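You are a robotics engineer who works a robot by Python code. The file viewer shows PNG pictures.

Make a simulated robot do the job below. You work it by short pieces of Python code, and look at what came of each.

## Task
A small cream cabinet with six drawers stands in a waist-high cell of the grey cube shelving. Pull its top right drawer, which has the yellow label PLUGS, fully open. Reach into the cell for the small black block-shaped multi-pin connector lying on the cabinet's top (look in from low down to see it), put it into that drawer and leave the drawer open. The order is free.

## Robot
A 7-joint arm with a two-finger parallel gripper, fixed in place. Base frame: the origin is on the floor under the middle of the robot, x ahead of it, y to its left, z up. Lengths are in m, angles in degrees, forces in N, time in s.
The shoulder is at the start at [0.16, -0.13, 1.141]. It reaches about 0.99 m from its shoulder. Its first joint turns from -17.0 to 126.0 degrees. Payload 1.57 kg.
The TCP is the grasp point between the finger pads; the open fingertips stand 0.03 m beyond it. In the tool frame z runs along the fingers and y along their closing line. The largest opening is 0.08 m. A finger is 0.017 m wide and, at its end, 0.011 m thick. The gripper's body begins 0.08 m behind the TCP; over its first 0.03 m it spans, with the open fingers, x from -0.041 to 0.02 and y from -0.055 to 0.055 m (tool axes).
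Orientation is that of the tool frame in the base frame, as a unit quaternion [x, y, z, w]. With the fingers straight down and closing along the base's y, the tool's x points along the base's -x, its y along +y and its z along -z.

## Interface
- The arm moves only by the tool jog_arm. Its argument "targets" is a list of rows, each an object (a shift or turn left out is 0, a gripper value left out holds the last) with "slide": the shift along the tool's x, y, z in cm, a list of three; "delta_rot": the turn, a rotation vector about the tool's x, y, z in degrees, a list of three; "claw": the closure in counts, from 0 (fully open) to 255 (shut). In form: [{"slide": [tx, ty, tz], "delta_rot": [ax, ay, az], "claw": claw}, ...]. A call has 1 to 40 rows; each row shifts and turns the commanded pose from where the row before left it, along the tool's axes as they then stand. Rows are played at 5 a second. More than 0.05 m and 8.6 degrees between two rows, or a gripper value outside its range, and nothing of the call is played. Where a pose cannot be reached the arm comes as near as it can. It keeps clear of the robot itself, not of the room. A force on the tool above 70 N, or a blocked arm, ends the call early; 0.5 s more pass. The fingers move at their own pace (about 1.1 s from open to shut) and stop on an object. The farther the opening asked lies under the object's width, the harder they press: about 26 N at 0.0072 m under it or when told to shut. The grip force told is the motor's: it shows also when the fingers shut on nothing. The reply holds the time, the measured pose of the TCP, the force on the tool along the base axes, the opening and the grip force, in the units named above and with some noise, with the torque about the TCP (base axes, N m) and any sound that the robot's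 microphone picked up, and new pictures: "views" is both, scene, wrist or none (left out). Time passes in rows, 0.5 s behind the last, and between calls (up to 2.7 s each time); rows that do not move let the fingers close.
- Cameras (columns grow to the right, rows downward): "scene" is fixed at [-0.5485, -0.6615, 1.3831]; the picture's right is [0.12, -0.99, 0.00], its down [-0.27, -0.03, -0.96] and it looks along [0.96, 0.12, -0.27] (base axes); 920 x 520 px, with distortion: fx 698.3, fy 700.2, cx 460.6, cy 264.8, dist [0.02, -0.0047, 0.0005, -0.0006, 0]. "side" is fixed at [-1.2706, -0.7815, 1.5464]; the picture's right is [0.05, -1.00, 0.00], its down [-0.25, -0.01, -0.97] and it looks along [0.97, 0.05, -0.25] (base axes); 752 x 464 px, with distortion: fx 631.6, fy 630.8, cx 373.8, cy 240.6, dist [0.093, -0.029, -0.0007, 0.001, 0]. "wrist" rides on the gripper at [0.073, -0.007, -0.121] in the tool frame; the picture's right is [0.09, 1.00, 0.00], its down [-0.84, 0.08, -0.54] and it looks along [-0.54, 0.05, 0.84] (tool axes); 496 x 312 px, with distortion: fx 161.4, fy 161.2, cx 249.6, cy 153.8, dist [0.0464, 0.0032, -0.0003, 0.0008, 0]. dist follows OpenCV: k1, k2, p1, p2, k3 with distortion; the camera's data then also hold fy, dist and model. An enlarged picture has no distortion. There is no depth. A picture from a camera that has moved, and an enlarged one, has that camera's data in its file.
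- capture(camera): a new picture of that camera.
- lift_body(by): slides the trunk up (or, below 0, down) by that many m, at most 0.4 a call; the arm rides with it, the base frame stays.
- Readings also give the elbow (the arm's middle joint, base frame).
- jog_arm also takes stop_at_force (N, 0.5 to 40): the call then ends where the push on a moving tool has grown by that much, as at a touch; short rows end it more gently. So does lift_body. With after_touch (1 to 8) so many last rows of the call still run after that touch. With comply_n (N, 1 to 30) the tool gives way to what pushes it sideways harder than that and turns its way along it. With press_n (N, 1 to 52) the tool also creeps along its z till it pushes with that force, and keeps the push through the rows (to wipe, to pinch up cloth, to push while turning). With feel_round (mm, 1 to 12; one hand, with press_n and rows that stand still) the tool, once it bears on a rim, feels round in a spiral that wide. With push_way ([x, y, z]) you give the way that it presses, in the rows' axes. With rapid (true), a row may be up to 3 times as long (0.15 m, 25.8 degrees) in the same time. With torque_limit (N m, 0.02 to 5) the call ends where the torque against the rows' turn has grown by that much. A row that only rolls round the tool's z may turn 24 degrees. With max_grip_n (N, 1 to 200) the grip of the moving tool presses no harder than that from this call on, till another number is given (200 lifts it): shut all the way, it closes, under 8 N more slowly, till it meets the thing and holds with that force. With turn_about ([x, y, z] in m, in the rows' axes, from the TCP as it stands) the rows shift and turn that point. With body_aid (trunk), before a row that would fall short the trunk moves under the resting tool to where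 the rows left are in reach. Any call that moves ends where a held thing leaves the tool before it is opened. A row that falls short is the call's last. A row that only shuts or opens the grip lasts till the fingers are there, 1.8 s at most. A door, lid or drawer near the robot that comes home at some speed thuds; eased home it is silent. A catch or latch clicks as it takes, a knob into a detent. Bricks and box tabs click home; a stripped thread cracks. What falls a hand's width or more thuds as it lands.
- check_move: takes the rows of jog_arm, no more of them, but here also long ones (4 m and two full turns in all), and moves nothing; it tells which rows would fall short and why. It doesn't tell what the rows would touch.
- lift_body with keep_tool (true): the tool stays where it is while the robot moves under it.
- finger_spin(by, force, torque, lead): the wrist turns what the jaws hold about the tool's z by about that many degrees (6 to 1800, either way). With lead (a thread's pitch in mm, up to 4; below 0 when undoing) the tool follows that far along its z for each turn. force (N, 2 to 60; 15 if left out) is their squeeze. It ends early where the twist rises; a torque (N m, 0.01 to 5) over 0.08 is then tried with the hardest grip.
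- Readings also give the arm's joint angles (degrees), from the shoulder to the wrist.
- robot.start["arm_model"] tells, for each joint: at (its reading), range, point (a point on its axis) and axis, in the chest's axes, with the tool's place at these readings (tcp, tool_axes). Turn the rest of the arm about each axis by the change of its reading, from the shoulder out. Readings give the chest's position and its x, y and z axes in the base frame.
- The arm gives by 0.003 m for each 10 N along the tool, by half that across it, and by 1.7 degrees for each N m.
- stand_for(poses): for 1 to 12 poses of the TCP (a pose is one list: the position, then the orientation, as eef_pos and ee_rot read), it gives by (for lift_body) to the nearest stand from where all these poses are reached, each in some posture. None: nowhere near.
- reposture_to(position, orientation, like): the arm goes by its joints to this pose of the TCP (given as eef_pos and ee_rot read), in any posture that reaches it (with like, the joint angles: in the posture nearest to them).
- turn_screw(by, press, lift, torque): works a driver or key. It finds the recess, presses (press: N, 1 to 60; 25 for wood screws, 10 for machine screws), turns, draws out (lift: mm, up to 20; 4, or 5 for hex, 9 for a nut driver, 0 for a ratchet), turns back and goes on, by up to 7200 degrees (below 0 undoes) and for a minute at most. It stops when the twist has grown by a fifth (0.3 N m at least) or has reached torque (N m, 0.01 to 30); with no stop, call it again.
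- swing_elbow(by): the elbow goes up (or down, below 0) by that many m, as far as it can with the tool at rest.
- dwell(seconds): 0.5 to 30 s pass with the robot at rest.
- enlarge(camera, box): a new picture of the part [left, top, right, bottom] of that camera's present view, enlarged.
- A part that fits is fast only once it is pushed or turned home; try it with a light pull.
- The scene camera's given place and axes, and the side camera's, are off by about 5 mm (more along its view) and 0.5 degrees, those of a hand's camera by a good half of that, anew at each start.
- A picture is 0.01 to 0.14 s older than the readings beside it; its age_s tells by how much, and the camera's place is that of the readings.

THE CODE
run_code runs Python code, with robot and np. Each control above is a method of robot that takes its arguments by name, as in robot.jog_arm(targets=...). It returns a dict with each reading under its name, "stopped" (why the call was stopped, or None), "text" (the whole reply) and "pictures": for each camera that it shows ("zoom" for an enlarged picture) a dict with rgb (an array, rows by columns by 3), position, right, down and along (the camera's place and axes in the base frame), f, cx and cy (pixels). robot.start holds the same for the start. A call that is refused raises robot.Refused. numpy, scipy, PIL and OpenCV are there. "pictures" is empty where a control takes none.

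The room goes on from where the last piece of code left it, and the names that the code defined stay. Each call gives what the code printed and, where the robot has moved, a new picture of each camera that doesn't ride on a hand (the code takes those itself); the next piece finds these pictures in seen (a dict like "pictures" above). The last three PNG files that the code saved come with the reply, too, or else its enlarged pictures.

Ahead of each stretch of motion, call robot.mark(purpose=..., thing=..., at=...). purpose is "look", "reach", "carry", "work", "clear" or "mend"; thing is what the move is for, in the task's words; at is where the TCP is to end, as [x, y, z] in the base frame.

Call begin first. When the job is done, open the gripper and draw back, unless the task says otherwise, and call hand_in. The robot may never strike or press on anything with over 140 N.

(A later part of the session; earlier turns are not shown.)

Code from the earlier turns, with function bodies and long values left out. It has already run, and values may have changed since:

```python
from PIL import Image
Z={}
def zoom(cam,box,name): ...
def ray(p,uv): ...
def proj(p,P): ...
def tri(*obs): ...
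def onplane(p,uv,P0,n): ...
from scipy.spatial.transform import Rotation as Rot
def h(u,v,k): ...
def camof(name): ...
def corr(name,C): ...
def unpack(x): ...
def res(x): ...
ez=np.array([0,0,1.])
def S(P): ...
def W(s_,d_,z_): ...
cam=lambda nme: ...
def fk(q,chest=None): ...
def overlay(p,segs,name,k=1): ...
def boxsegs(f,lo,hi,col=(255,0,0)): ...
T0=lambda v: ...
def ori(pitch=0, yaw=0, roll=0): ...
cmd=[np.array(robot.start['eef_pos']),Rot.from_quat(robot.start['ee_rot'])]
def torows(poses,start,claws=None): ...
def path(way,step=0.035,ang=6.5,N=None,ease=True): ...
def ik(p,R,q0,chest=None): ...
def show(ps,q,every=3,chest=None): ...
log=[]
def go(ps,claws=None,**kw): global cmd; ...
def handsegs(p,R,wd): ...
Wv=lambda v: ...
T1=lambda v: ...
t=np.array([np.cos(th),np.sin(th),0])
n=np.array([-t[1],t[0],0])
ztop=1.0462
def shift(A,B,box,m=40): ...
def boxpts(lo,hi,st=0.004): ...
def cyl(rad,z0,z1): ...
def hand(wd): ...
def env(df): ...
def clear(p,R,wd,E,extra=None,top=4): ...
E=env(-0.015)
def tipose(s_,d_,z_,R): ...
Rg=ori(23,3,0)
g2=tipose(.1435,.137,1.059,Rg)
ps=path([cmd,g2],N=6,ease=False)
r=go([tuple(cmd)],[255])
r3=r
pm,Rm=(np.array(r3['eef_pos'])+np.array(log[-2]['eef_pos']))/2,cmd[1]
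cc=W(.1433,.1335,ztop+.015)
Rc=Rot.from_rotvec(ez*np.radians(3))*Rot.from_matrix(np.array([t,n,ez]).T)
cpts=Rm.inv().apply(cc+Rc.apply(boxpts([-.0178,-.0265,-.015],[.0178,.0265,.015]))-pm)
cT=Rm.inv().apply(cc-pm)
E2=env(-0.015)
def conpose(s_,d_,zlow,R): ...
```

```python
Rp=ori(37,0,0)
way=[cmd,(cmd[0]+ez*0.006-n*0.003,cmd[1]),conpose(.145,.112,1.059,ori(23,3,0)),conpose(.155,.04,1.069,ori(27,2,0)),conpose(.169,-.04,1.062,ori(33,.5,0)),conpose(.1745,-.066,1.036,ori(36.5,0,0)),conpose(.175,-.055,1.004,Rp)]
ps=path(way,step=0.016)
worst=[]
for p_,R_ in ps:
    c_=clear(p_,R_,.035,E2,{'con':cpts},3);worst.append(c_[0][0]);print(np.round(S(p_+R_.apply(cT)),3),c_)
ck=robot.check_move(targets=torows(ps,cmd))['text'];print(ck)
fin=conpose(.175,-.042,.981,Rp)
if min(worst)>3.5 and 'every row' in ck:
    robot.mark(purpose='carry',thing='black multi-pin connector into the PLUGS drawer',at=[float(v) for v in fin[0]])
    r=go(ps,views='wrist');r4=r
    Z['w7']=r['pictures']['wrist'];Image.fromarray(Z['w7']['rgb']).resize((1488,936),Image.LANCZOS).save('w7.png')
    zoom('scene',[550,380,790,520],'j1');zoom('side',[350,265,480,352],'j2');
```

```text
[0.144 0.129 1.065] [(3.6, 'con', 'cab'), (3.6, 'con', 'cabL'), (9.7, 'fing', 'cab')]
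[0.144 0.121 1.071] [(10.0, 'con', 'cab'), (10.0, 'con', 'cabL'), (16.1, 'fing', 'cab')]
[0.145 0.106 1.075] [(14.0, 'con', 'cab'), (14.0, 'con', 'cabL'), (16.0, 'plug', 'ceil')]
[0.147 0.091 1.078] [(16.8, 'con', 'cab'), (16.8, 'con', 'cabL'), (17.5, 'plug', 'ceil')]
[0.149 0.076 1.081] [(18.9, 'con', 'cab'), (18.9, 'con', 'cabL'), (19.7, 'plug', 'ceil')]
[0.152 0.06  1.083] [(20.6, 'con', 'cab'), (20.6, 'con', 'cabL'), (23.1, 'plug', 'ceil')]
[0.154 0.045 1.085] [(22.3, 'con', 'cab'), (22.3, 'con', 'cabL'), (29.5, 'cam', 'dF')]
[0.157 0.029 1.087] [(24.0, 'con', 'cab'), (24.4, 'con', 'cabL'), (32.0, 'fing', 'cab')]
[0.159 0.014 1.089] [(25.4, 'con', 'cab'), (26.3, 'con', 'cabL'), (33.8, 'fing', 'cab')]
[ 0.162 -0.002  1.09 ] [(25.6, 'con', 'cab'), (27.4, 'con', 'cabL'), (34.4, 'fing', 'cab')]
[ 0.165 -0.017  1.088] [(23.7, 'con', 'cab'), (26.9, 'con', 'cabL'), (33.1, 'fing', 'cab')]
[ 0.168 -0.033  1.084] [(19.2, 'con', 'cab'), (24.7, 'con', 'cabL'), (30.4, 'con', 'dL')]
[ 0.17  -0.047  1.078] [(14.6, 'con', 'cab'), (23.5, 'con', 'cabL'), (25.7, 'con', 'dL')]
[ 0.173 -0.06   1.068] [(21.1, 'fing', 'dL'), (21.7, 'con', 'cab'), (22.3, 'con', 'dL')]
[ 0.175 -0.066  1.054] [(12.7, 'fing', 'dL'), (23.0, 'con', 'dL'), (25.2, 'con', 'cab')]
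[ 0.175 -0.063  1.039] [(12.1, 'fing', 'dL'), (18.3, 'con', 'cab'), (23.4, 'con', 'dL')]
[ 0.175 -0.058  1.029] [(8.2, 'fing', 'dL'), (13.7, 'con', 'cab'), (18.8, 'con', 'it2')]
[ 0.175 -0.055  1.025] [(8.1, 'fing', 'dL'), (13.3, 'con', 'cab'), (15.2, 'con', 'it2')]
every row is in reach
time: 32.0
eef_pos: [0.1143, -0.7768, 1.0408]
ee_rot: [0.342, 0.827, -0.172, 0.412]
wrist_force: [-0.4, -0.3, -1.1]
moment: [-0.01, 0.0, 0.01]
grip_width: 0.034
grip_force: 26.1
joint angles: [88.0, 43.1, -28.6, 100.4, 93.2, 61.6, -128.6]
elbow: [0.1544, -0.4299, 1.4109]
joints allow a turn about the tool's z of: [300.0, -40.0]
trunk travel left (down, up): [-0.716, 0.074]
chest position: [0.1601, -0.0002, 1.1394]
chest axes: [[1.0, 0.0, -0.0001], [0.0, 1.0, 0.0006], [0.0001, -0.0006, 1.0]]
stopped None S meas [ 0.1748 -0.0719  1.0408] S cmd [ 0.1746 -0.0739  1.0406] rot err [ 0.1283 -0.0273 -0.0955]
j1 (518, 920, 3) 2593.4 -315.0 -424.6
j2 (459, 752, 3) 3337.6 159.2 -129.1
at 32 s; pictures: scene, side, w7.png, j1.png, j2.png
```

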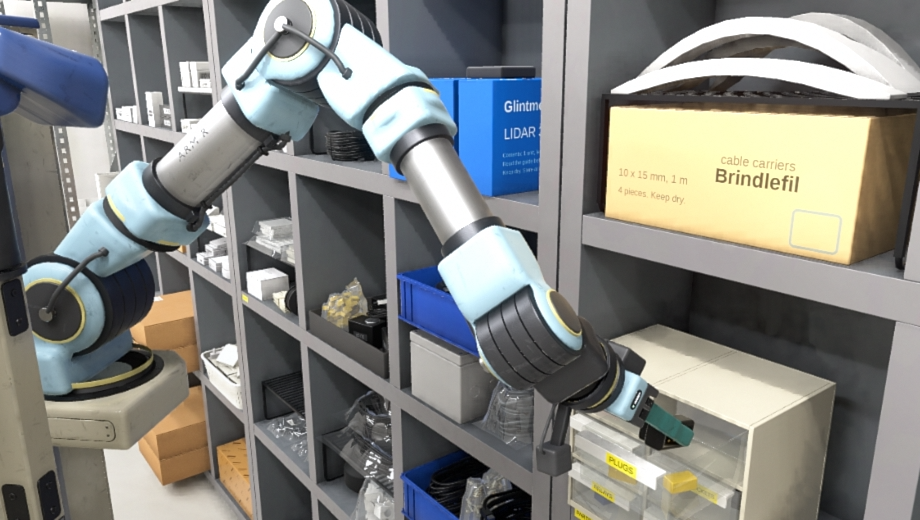

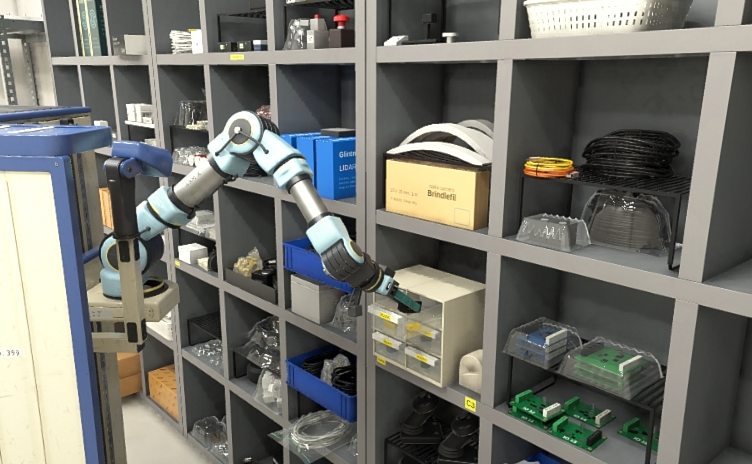

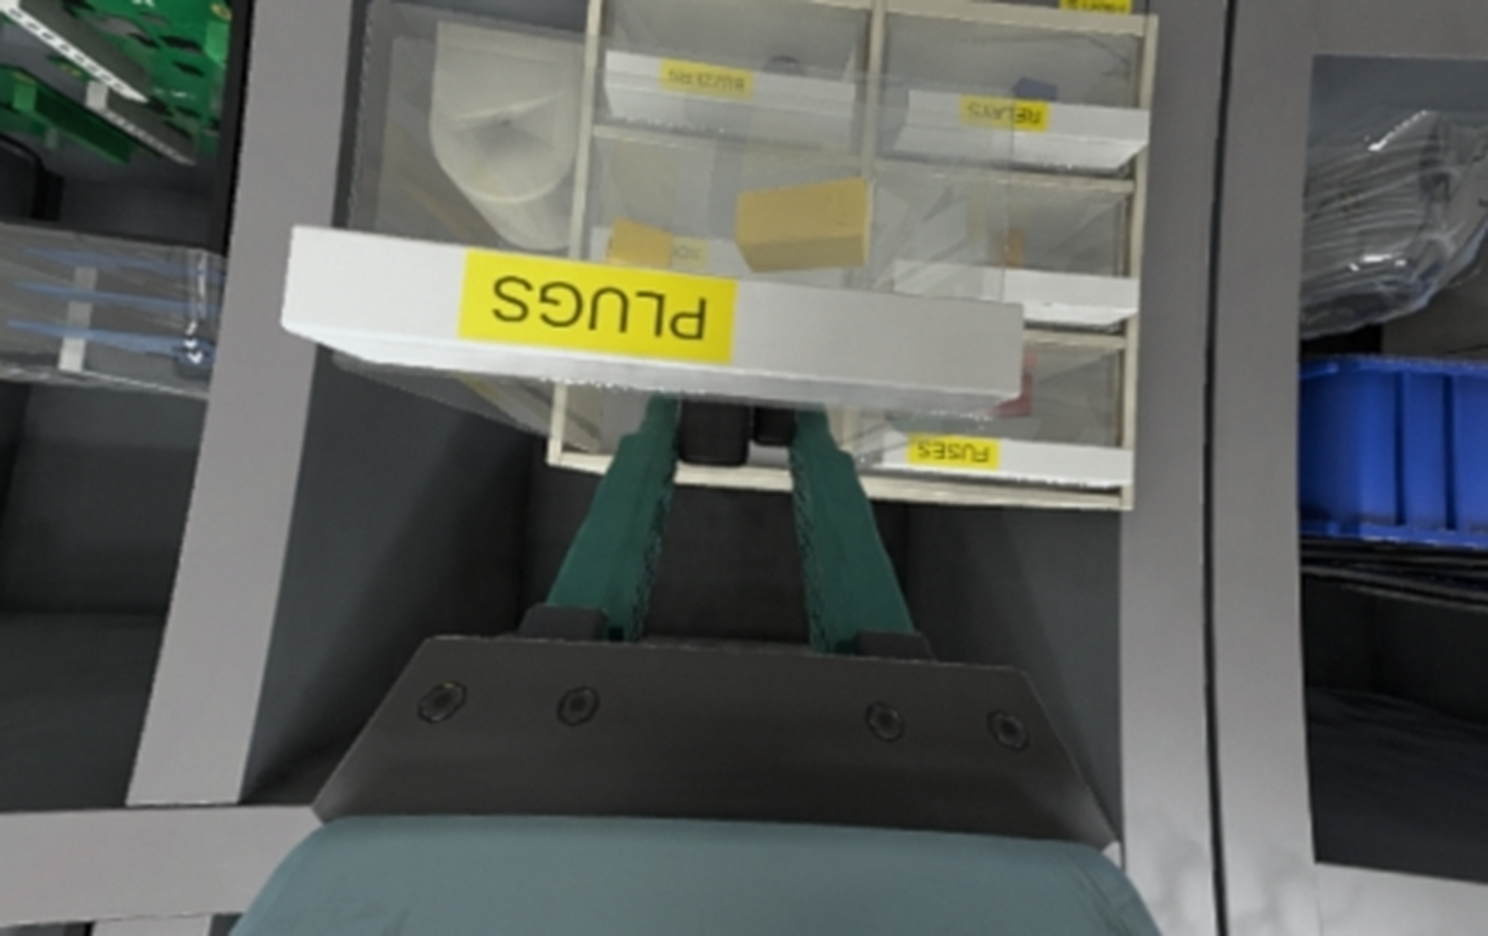

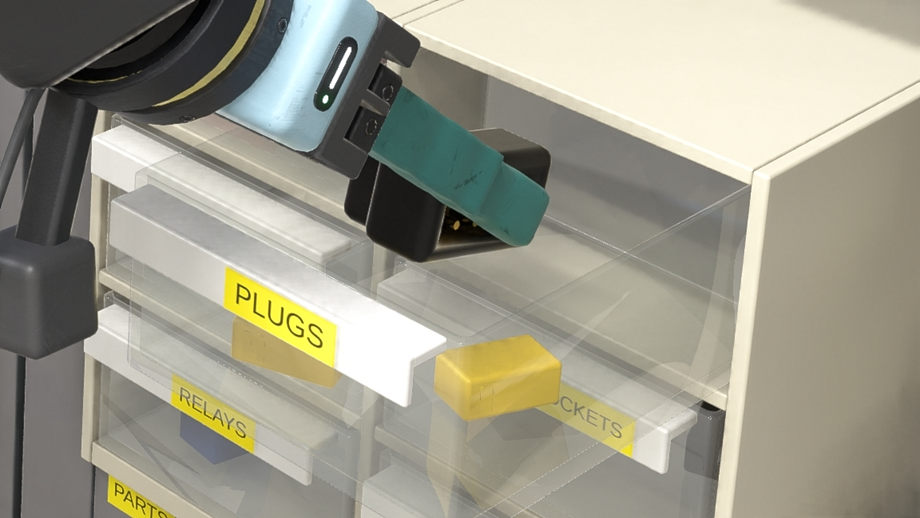

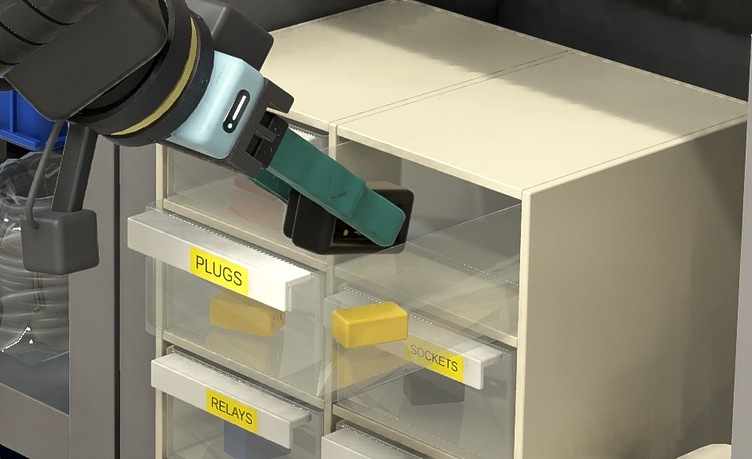

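```python
a_=conpose(.175,-.043,.984,Rp)
ps=path([cmd,conpose(.175,-.046,.993,Rp),a_],N=5,ease=False)+[(a_[0]-ez*0.0005*k,Rp) for k in range(1,10)]
p_before=cmd[0].copy();off=np.array(r4['eef_pos'])-cmd[0]
r=go(ps,stop_at_force=1.6);r5=r
print('lowest',(np.array(r['eef_pos'])+Rp.apply(cpts))[:,2].min())
zoom('scene',[550,380,790,520],'k1');zoom('side',[350,265,480,352],'k2');zoom('wrist',[130,70,370,221],'k3');
print(shift(Z['j1'],Z['k1'],(720,150,800,220)),shift(Z['j1'],Z['k1'],(370,350,430,410)))
```

```text
time: 35.2
eef_pos: [0.1209, -0.7863, 1.0184]
ee_rot: [0.344, 0.826, -0.173, 0.411]
wrist_force: [-0.3, -0.1, 0.4]
moment: [-0.01, -0.01, -0.03]
grip_width: 0.034
grip_force: 26.3
joint angles: [88.1, 45.7, -27.3, 99.5, 95.4, 60.6, -130.2]
elbow: [0.1502, -0.4443, 1.3963]
joints allow a turn about the tool's z of: [300.0, -40.0]
trunk travel left (down, up): [-0.715, 0.075]
chest position: [0.1601, -0.0003, 1.1394]
chest axes: [[1.0, 0.0, -0.0001], [0.0, 1.0, 0.0006], [0.0001, -0.0006, 1.0]]
stopped in row 14: the force on the tool changed by as much as was asked; the commanded pose now lies on the row's line, as far along as the tool got
stopped stopped in row 14: the force on the tool changed by as much as was asked; the commanded pose now lies on the row's line, as far along as the tool got S meas [ 0.1769 -0.0605  1.0184] S cmd [ 0.1746 -0.0619  1.0161] rot err [0.3765 0.0202 0.0664]
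lowest 0.9817986467759183
k1 (518, 920, 3) 2593.4 -315.0 -424.6
k2 (459, 752, 3) 3337.6 159.2 -129.1
k3 (312, 496, 3) 336.1 247.5 172.4
(0, 0, 1.0) (0, 0, 0.997)
at 35 s; pictures: scene, side, k1.png, k2.png, k3.png
```

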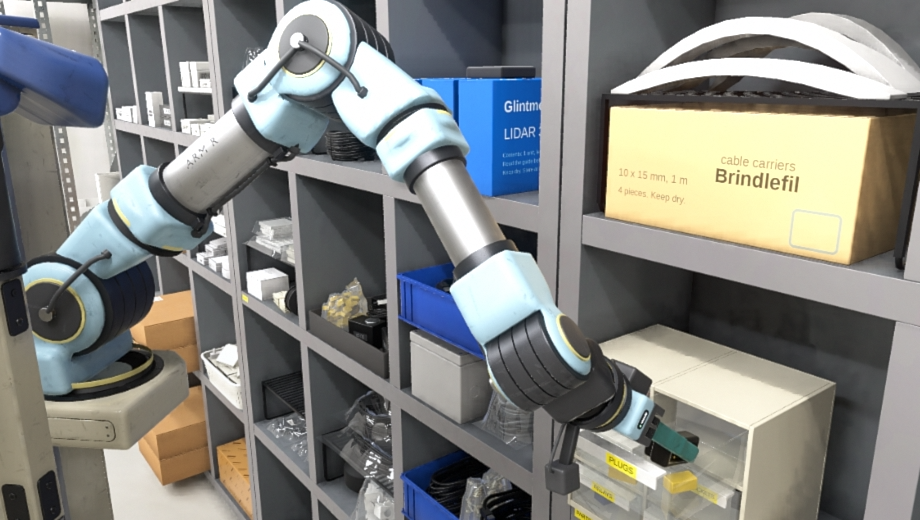

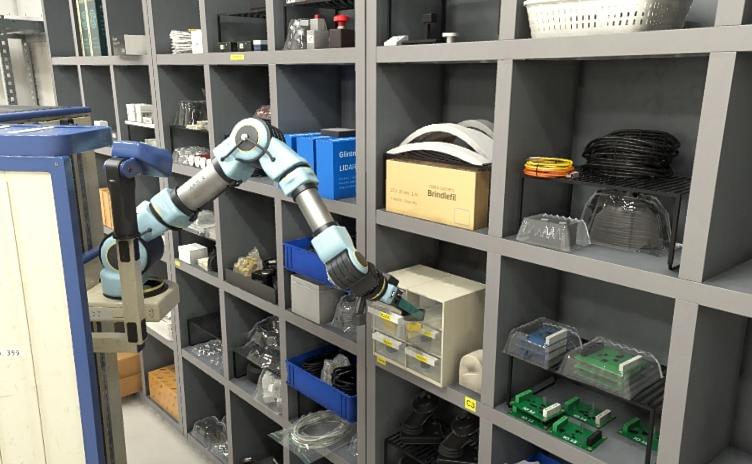

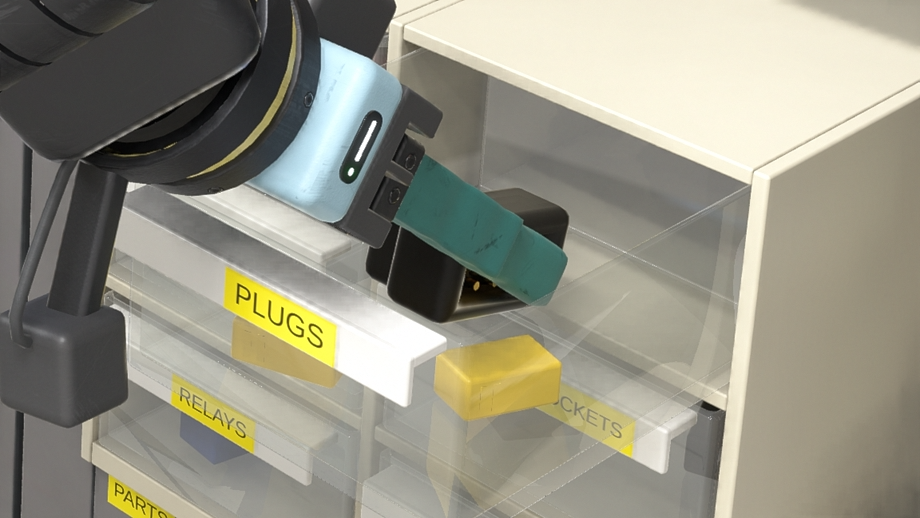

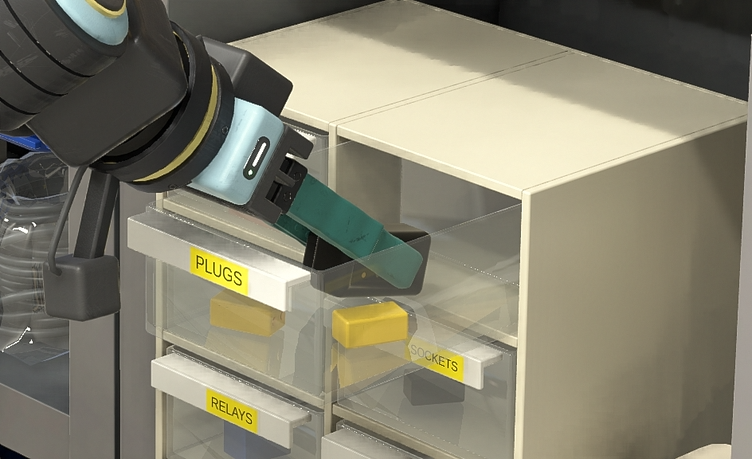

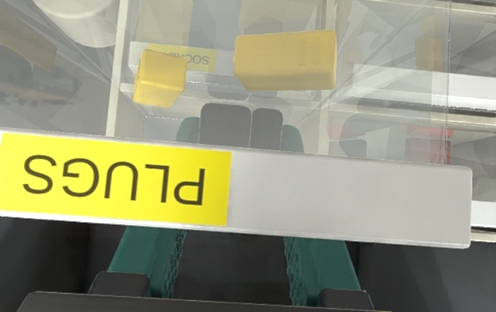

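```python
cmd=[cmd[0]+ez*0.001,cmd[1]]
endp=(W(.178,-.20,1.16),Rp)
robot.mark(purpose='clear',thing='black multi-pin connector in the PLUGS drawer',at=[float(v) for v in endp[0]])
r=go([tuple(cmd)],[118])
zoom('side',[350,265,480,352],'k2');zoom('wrist',[130,70,370,221],'k3');
way=[cmd,(cmd[0]-n*0.02+ez*0.028,Rp),(cmd[0]-n*0.06+ez*0.075+t*.002,Rp),endp]
ps=path(way,step=0.025)
for p_,R_ in ps: print(clear(p_,R_,.043,E2,top=3))
print(robot.check_move(targets=torows(ps,cmd))['text'])
```

```text
time: 35.8
eef_pos: [0.121, -0.7859, 1.0186]
ee_rot: [0.343, 0.827, -0.172, 0.411]
wrist_force: [1.0, 0.4, -0.2]
mean force: [0.16, 0.6, -0.12]
moment: [-0.01, -0.01, -0.04]
grip_width: 0.0431
grip_force: 0.1
joint angles: [88.0, 45.7, -27.3, 99.6, 95.4, 60.6, -130.2]
elbow: [0.1502, -0.4443, 1.3963]
joints allow a turn about the tool's z of: [300.0, -40.0]
trunk travel left (down, up): [-0.715, 0.075]
chest position: [0.1601, -0.0003, 1.1394]
chest axes: [[1.0, 0.0, -0.0001], [0.0, 1.0, 0.0006], [0.0001, -0.0006, 1.0]]
stopped None S meas [ 0.1765 -0.0607  1.0186] S cmd [ 0.1746 -0.0619  1.0171] rot err [ 0.2148  0.0871 -0.0203]
k2 (459, 752, 3) 3337.6 159.2 -129.1
k3 (312, 496, 3) 336.1 247.5 172.4
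[(4.0, 'fing', 'dL'), (8.0, 'fing', 'it2'), (16.1, 'body', 'dF')]
[(4.0, 'fing', 'dL'), (18.7, 'fing', 'it2'), (21.6, 'fing', 'dF')]
[(8.4, 'fing', 'dL'), (28.5, 'fing', 'dF'), (31.0, 'fing', 'dR')]
[(14.9, 'fing', 'dL'), (33.8, 'fing', 'dR'), (34.7, 'fing', 'dF')]
[(31.6, 'fing', 'dL'), (40.3, 'fing', 'dF'), (42.9, 'fing', 'dR')]
[(48.0, 'fing', 'dF'), (48.4, 'fing', 'dL'), (56.0, 'fing', 'dR')]
[(63.6, 'fing', 'dF'), (64.9, 'fing', 'dL'), (70.5, 'fing', 'dR')]
[(80.4, 'fing', 'dF'), (84.3, 'fing', 'dL'), (88.6, 'fing', 'dR')]
[(93.3, 'fing', 'dF'), (98.6, 'fing', 'dL'), (102.3, 'fing', 'dR')]
[(100.1, 'fing', 'dF'), (106.0, 'fing', 'dL'), (109.4, 'fing', 'dR')]
every row is in reach
at 36 s; pictures: scene, side, k2.png, k3.png
```

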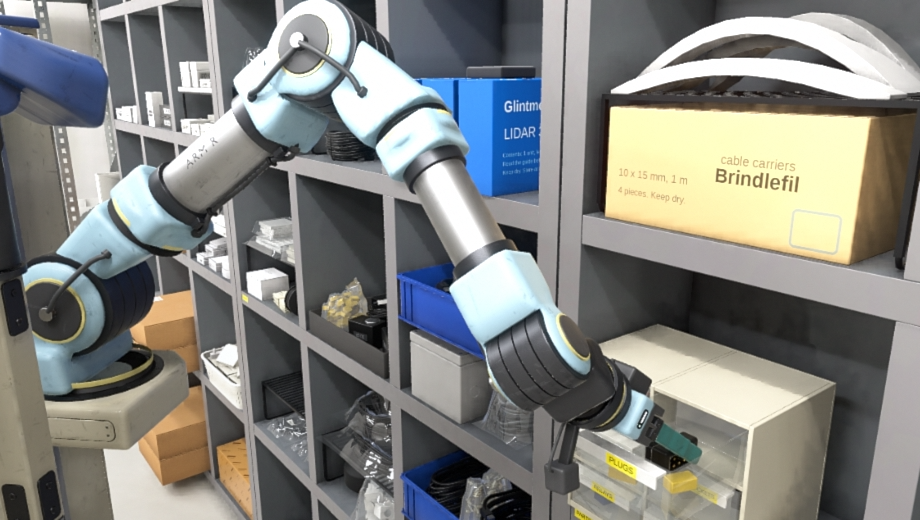

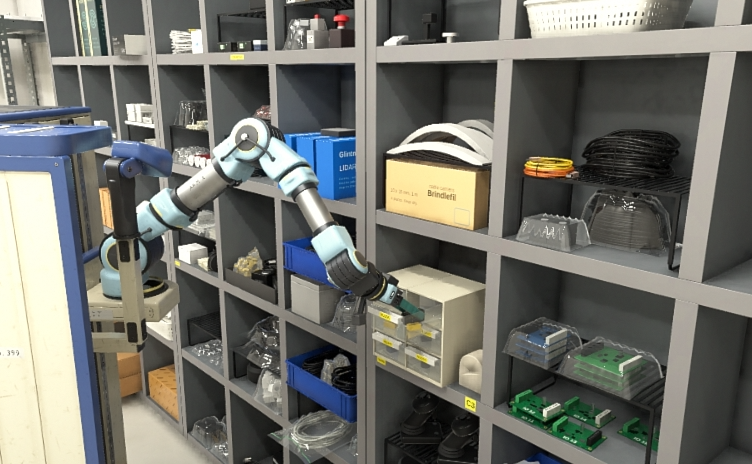

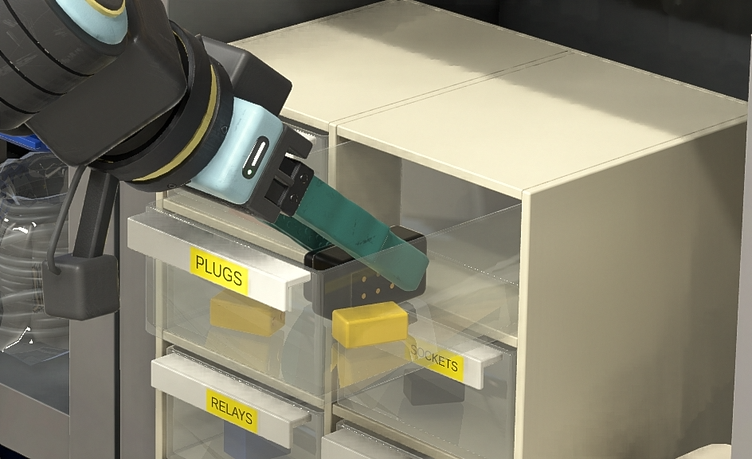

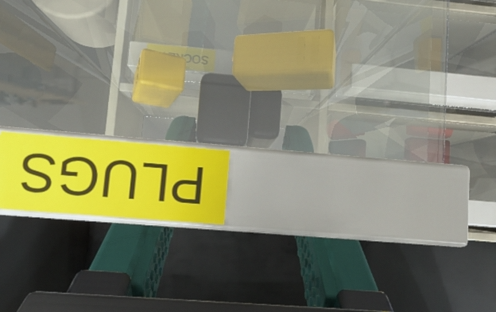

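```python
r=go(ps,[118]*6+[80,40,0,0])
zoom('scene',[550,380,790,520],'m1');zoom('side',[345,250,505,400],'m2');zoom('wrist',[100,0,400,189],'m3')
print('cabinet',shift(Z['j1'],Z['m1'],(720,150,800,220)),'handle',shift(Z['j1'],Z['m1'],(370,350,430,410)))
hb0=S(onplane(cam('a1'),(604,453),[0,0,1.0227],ez));hb1=S(onplane(cam('m1'),(407,406),[0,0,1.0227],ez));fr1=S(onplane(cam('m1'),(769,176),[0,0,ztop],ez))
print(hb0,hb1,fr1,'travel',(hb0[1]-0.0026)-(hb1[1]-fr1[1]))
```

```text
time: 38.6
eef_pos: [0.02, -0.6903, 1.1608]
ee_rot: [0.342, 0.827, -0.173, 0.411]
wrist_force: [0.0, -0.3, 0.9]
moment: [0.0, -0.02, 0.0]
grip_width: 0.0796
grip_force: 0.0
joint angles: [94.9, 28.6, -35.2, 104.0, 77.2, 71.6, -122.4]
elbow: [0.1168, -0.3503, 1.4758]
joints allow a turn about the tool's z of: [290.0, -50.0]
trunk travel left (down, up): [-0.715, 0.075]
chest position: [0.1601, -0.0001, 1.1394]
chest axes: [[1.0, 0.0, -0.0001], [0.0, 1.0, 0.0004], [0.0001, -0.0004, 1.0]]
stopped None S meas [ 0.1802 -0.1997  1.1608] S cmd [ 0.178 -0.2    1.16 ] rot err [ 0.2623  0.0283 -0.1624]
m1 (518, 920, 3) 2593.4 -315.0 -424.6
m2 (459, 752, 3) 1940.5 219.5 -28.9
m3 (312, 496, 3) 274.8 247.7 251.6
cabinet (0, 0, 0.999) handle (0, 0, 0.997)
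[ 0.235  -0.0103  1.0227] [ 0.2355 -0.1488  1.0227] [ 0.2496 -0.0159  1.0462] travel 0.11995671765608033
at 39 s; pictures: scene, side, m1.png, m2.png, m3.png
```

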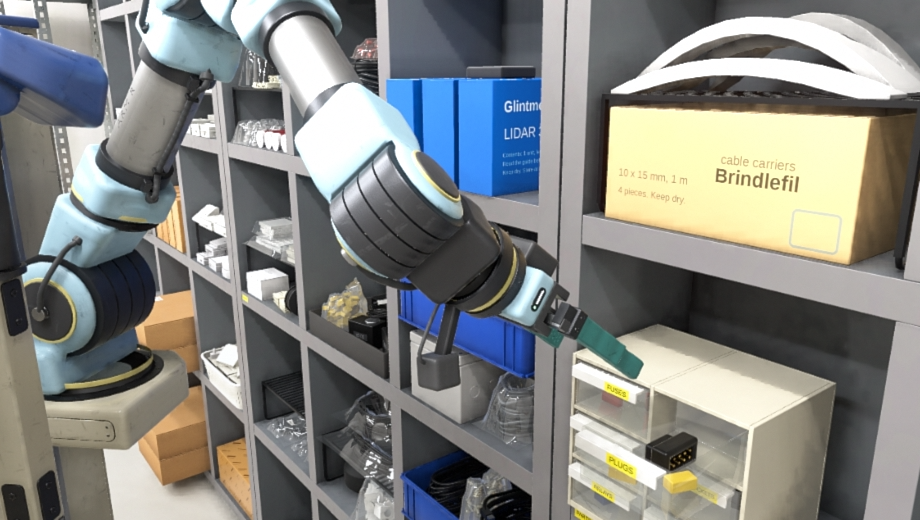

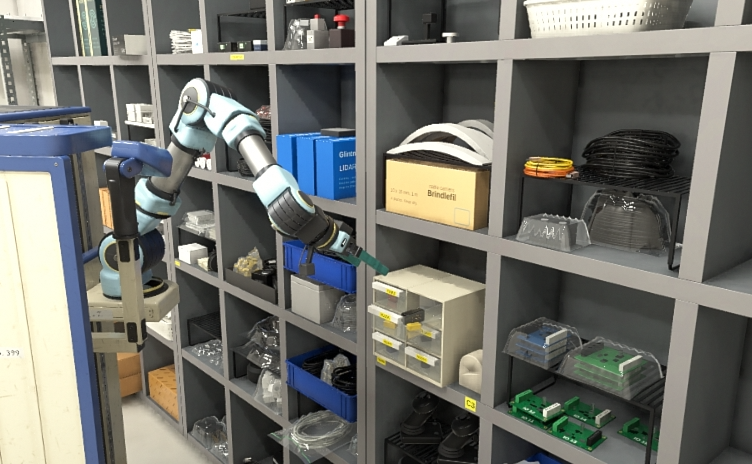

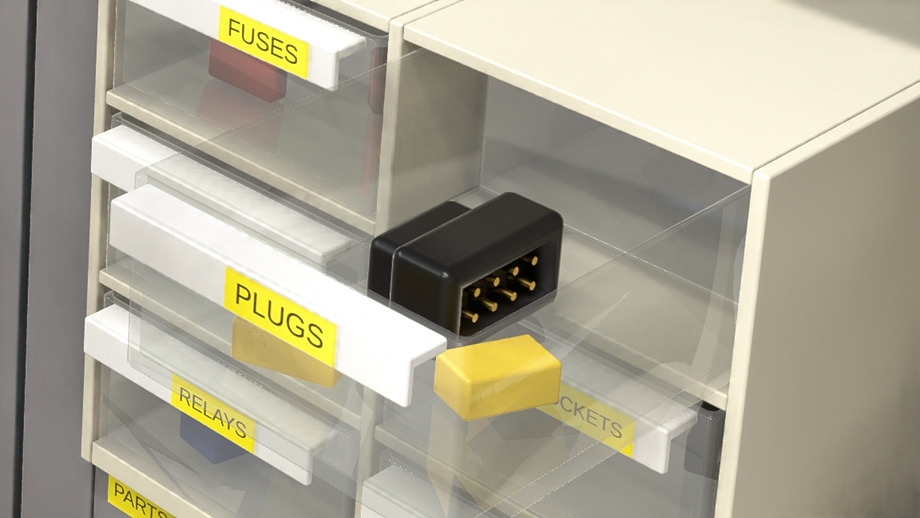

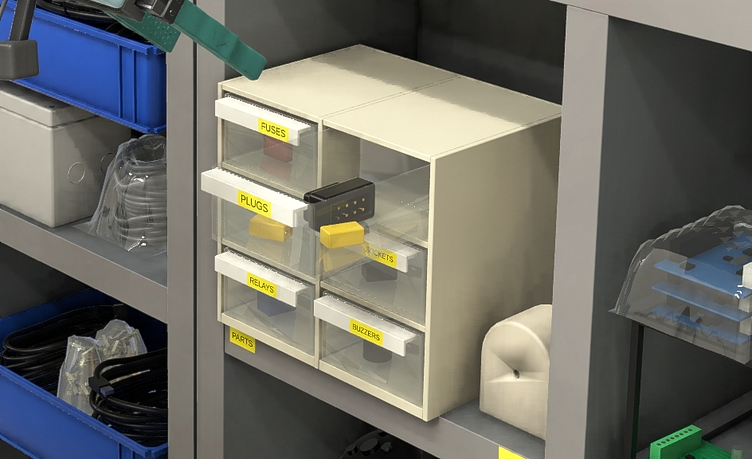

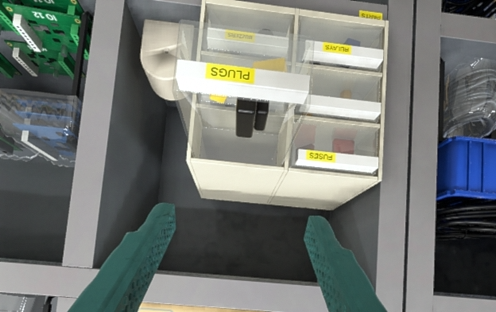

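Request:
hand_in()

```text
Handed in.
```

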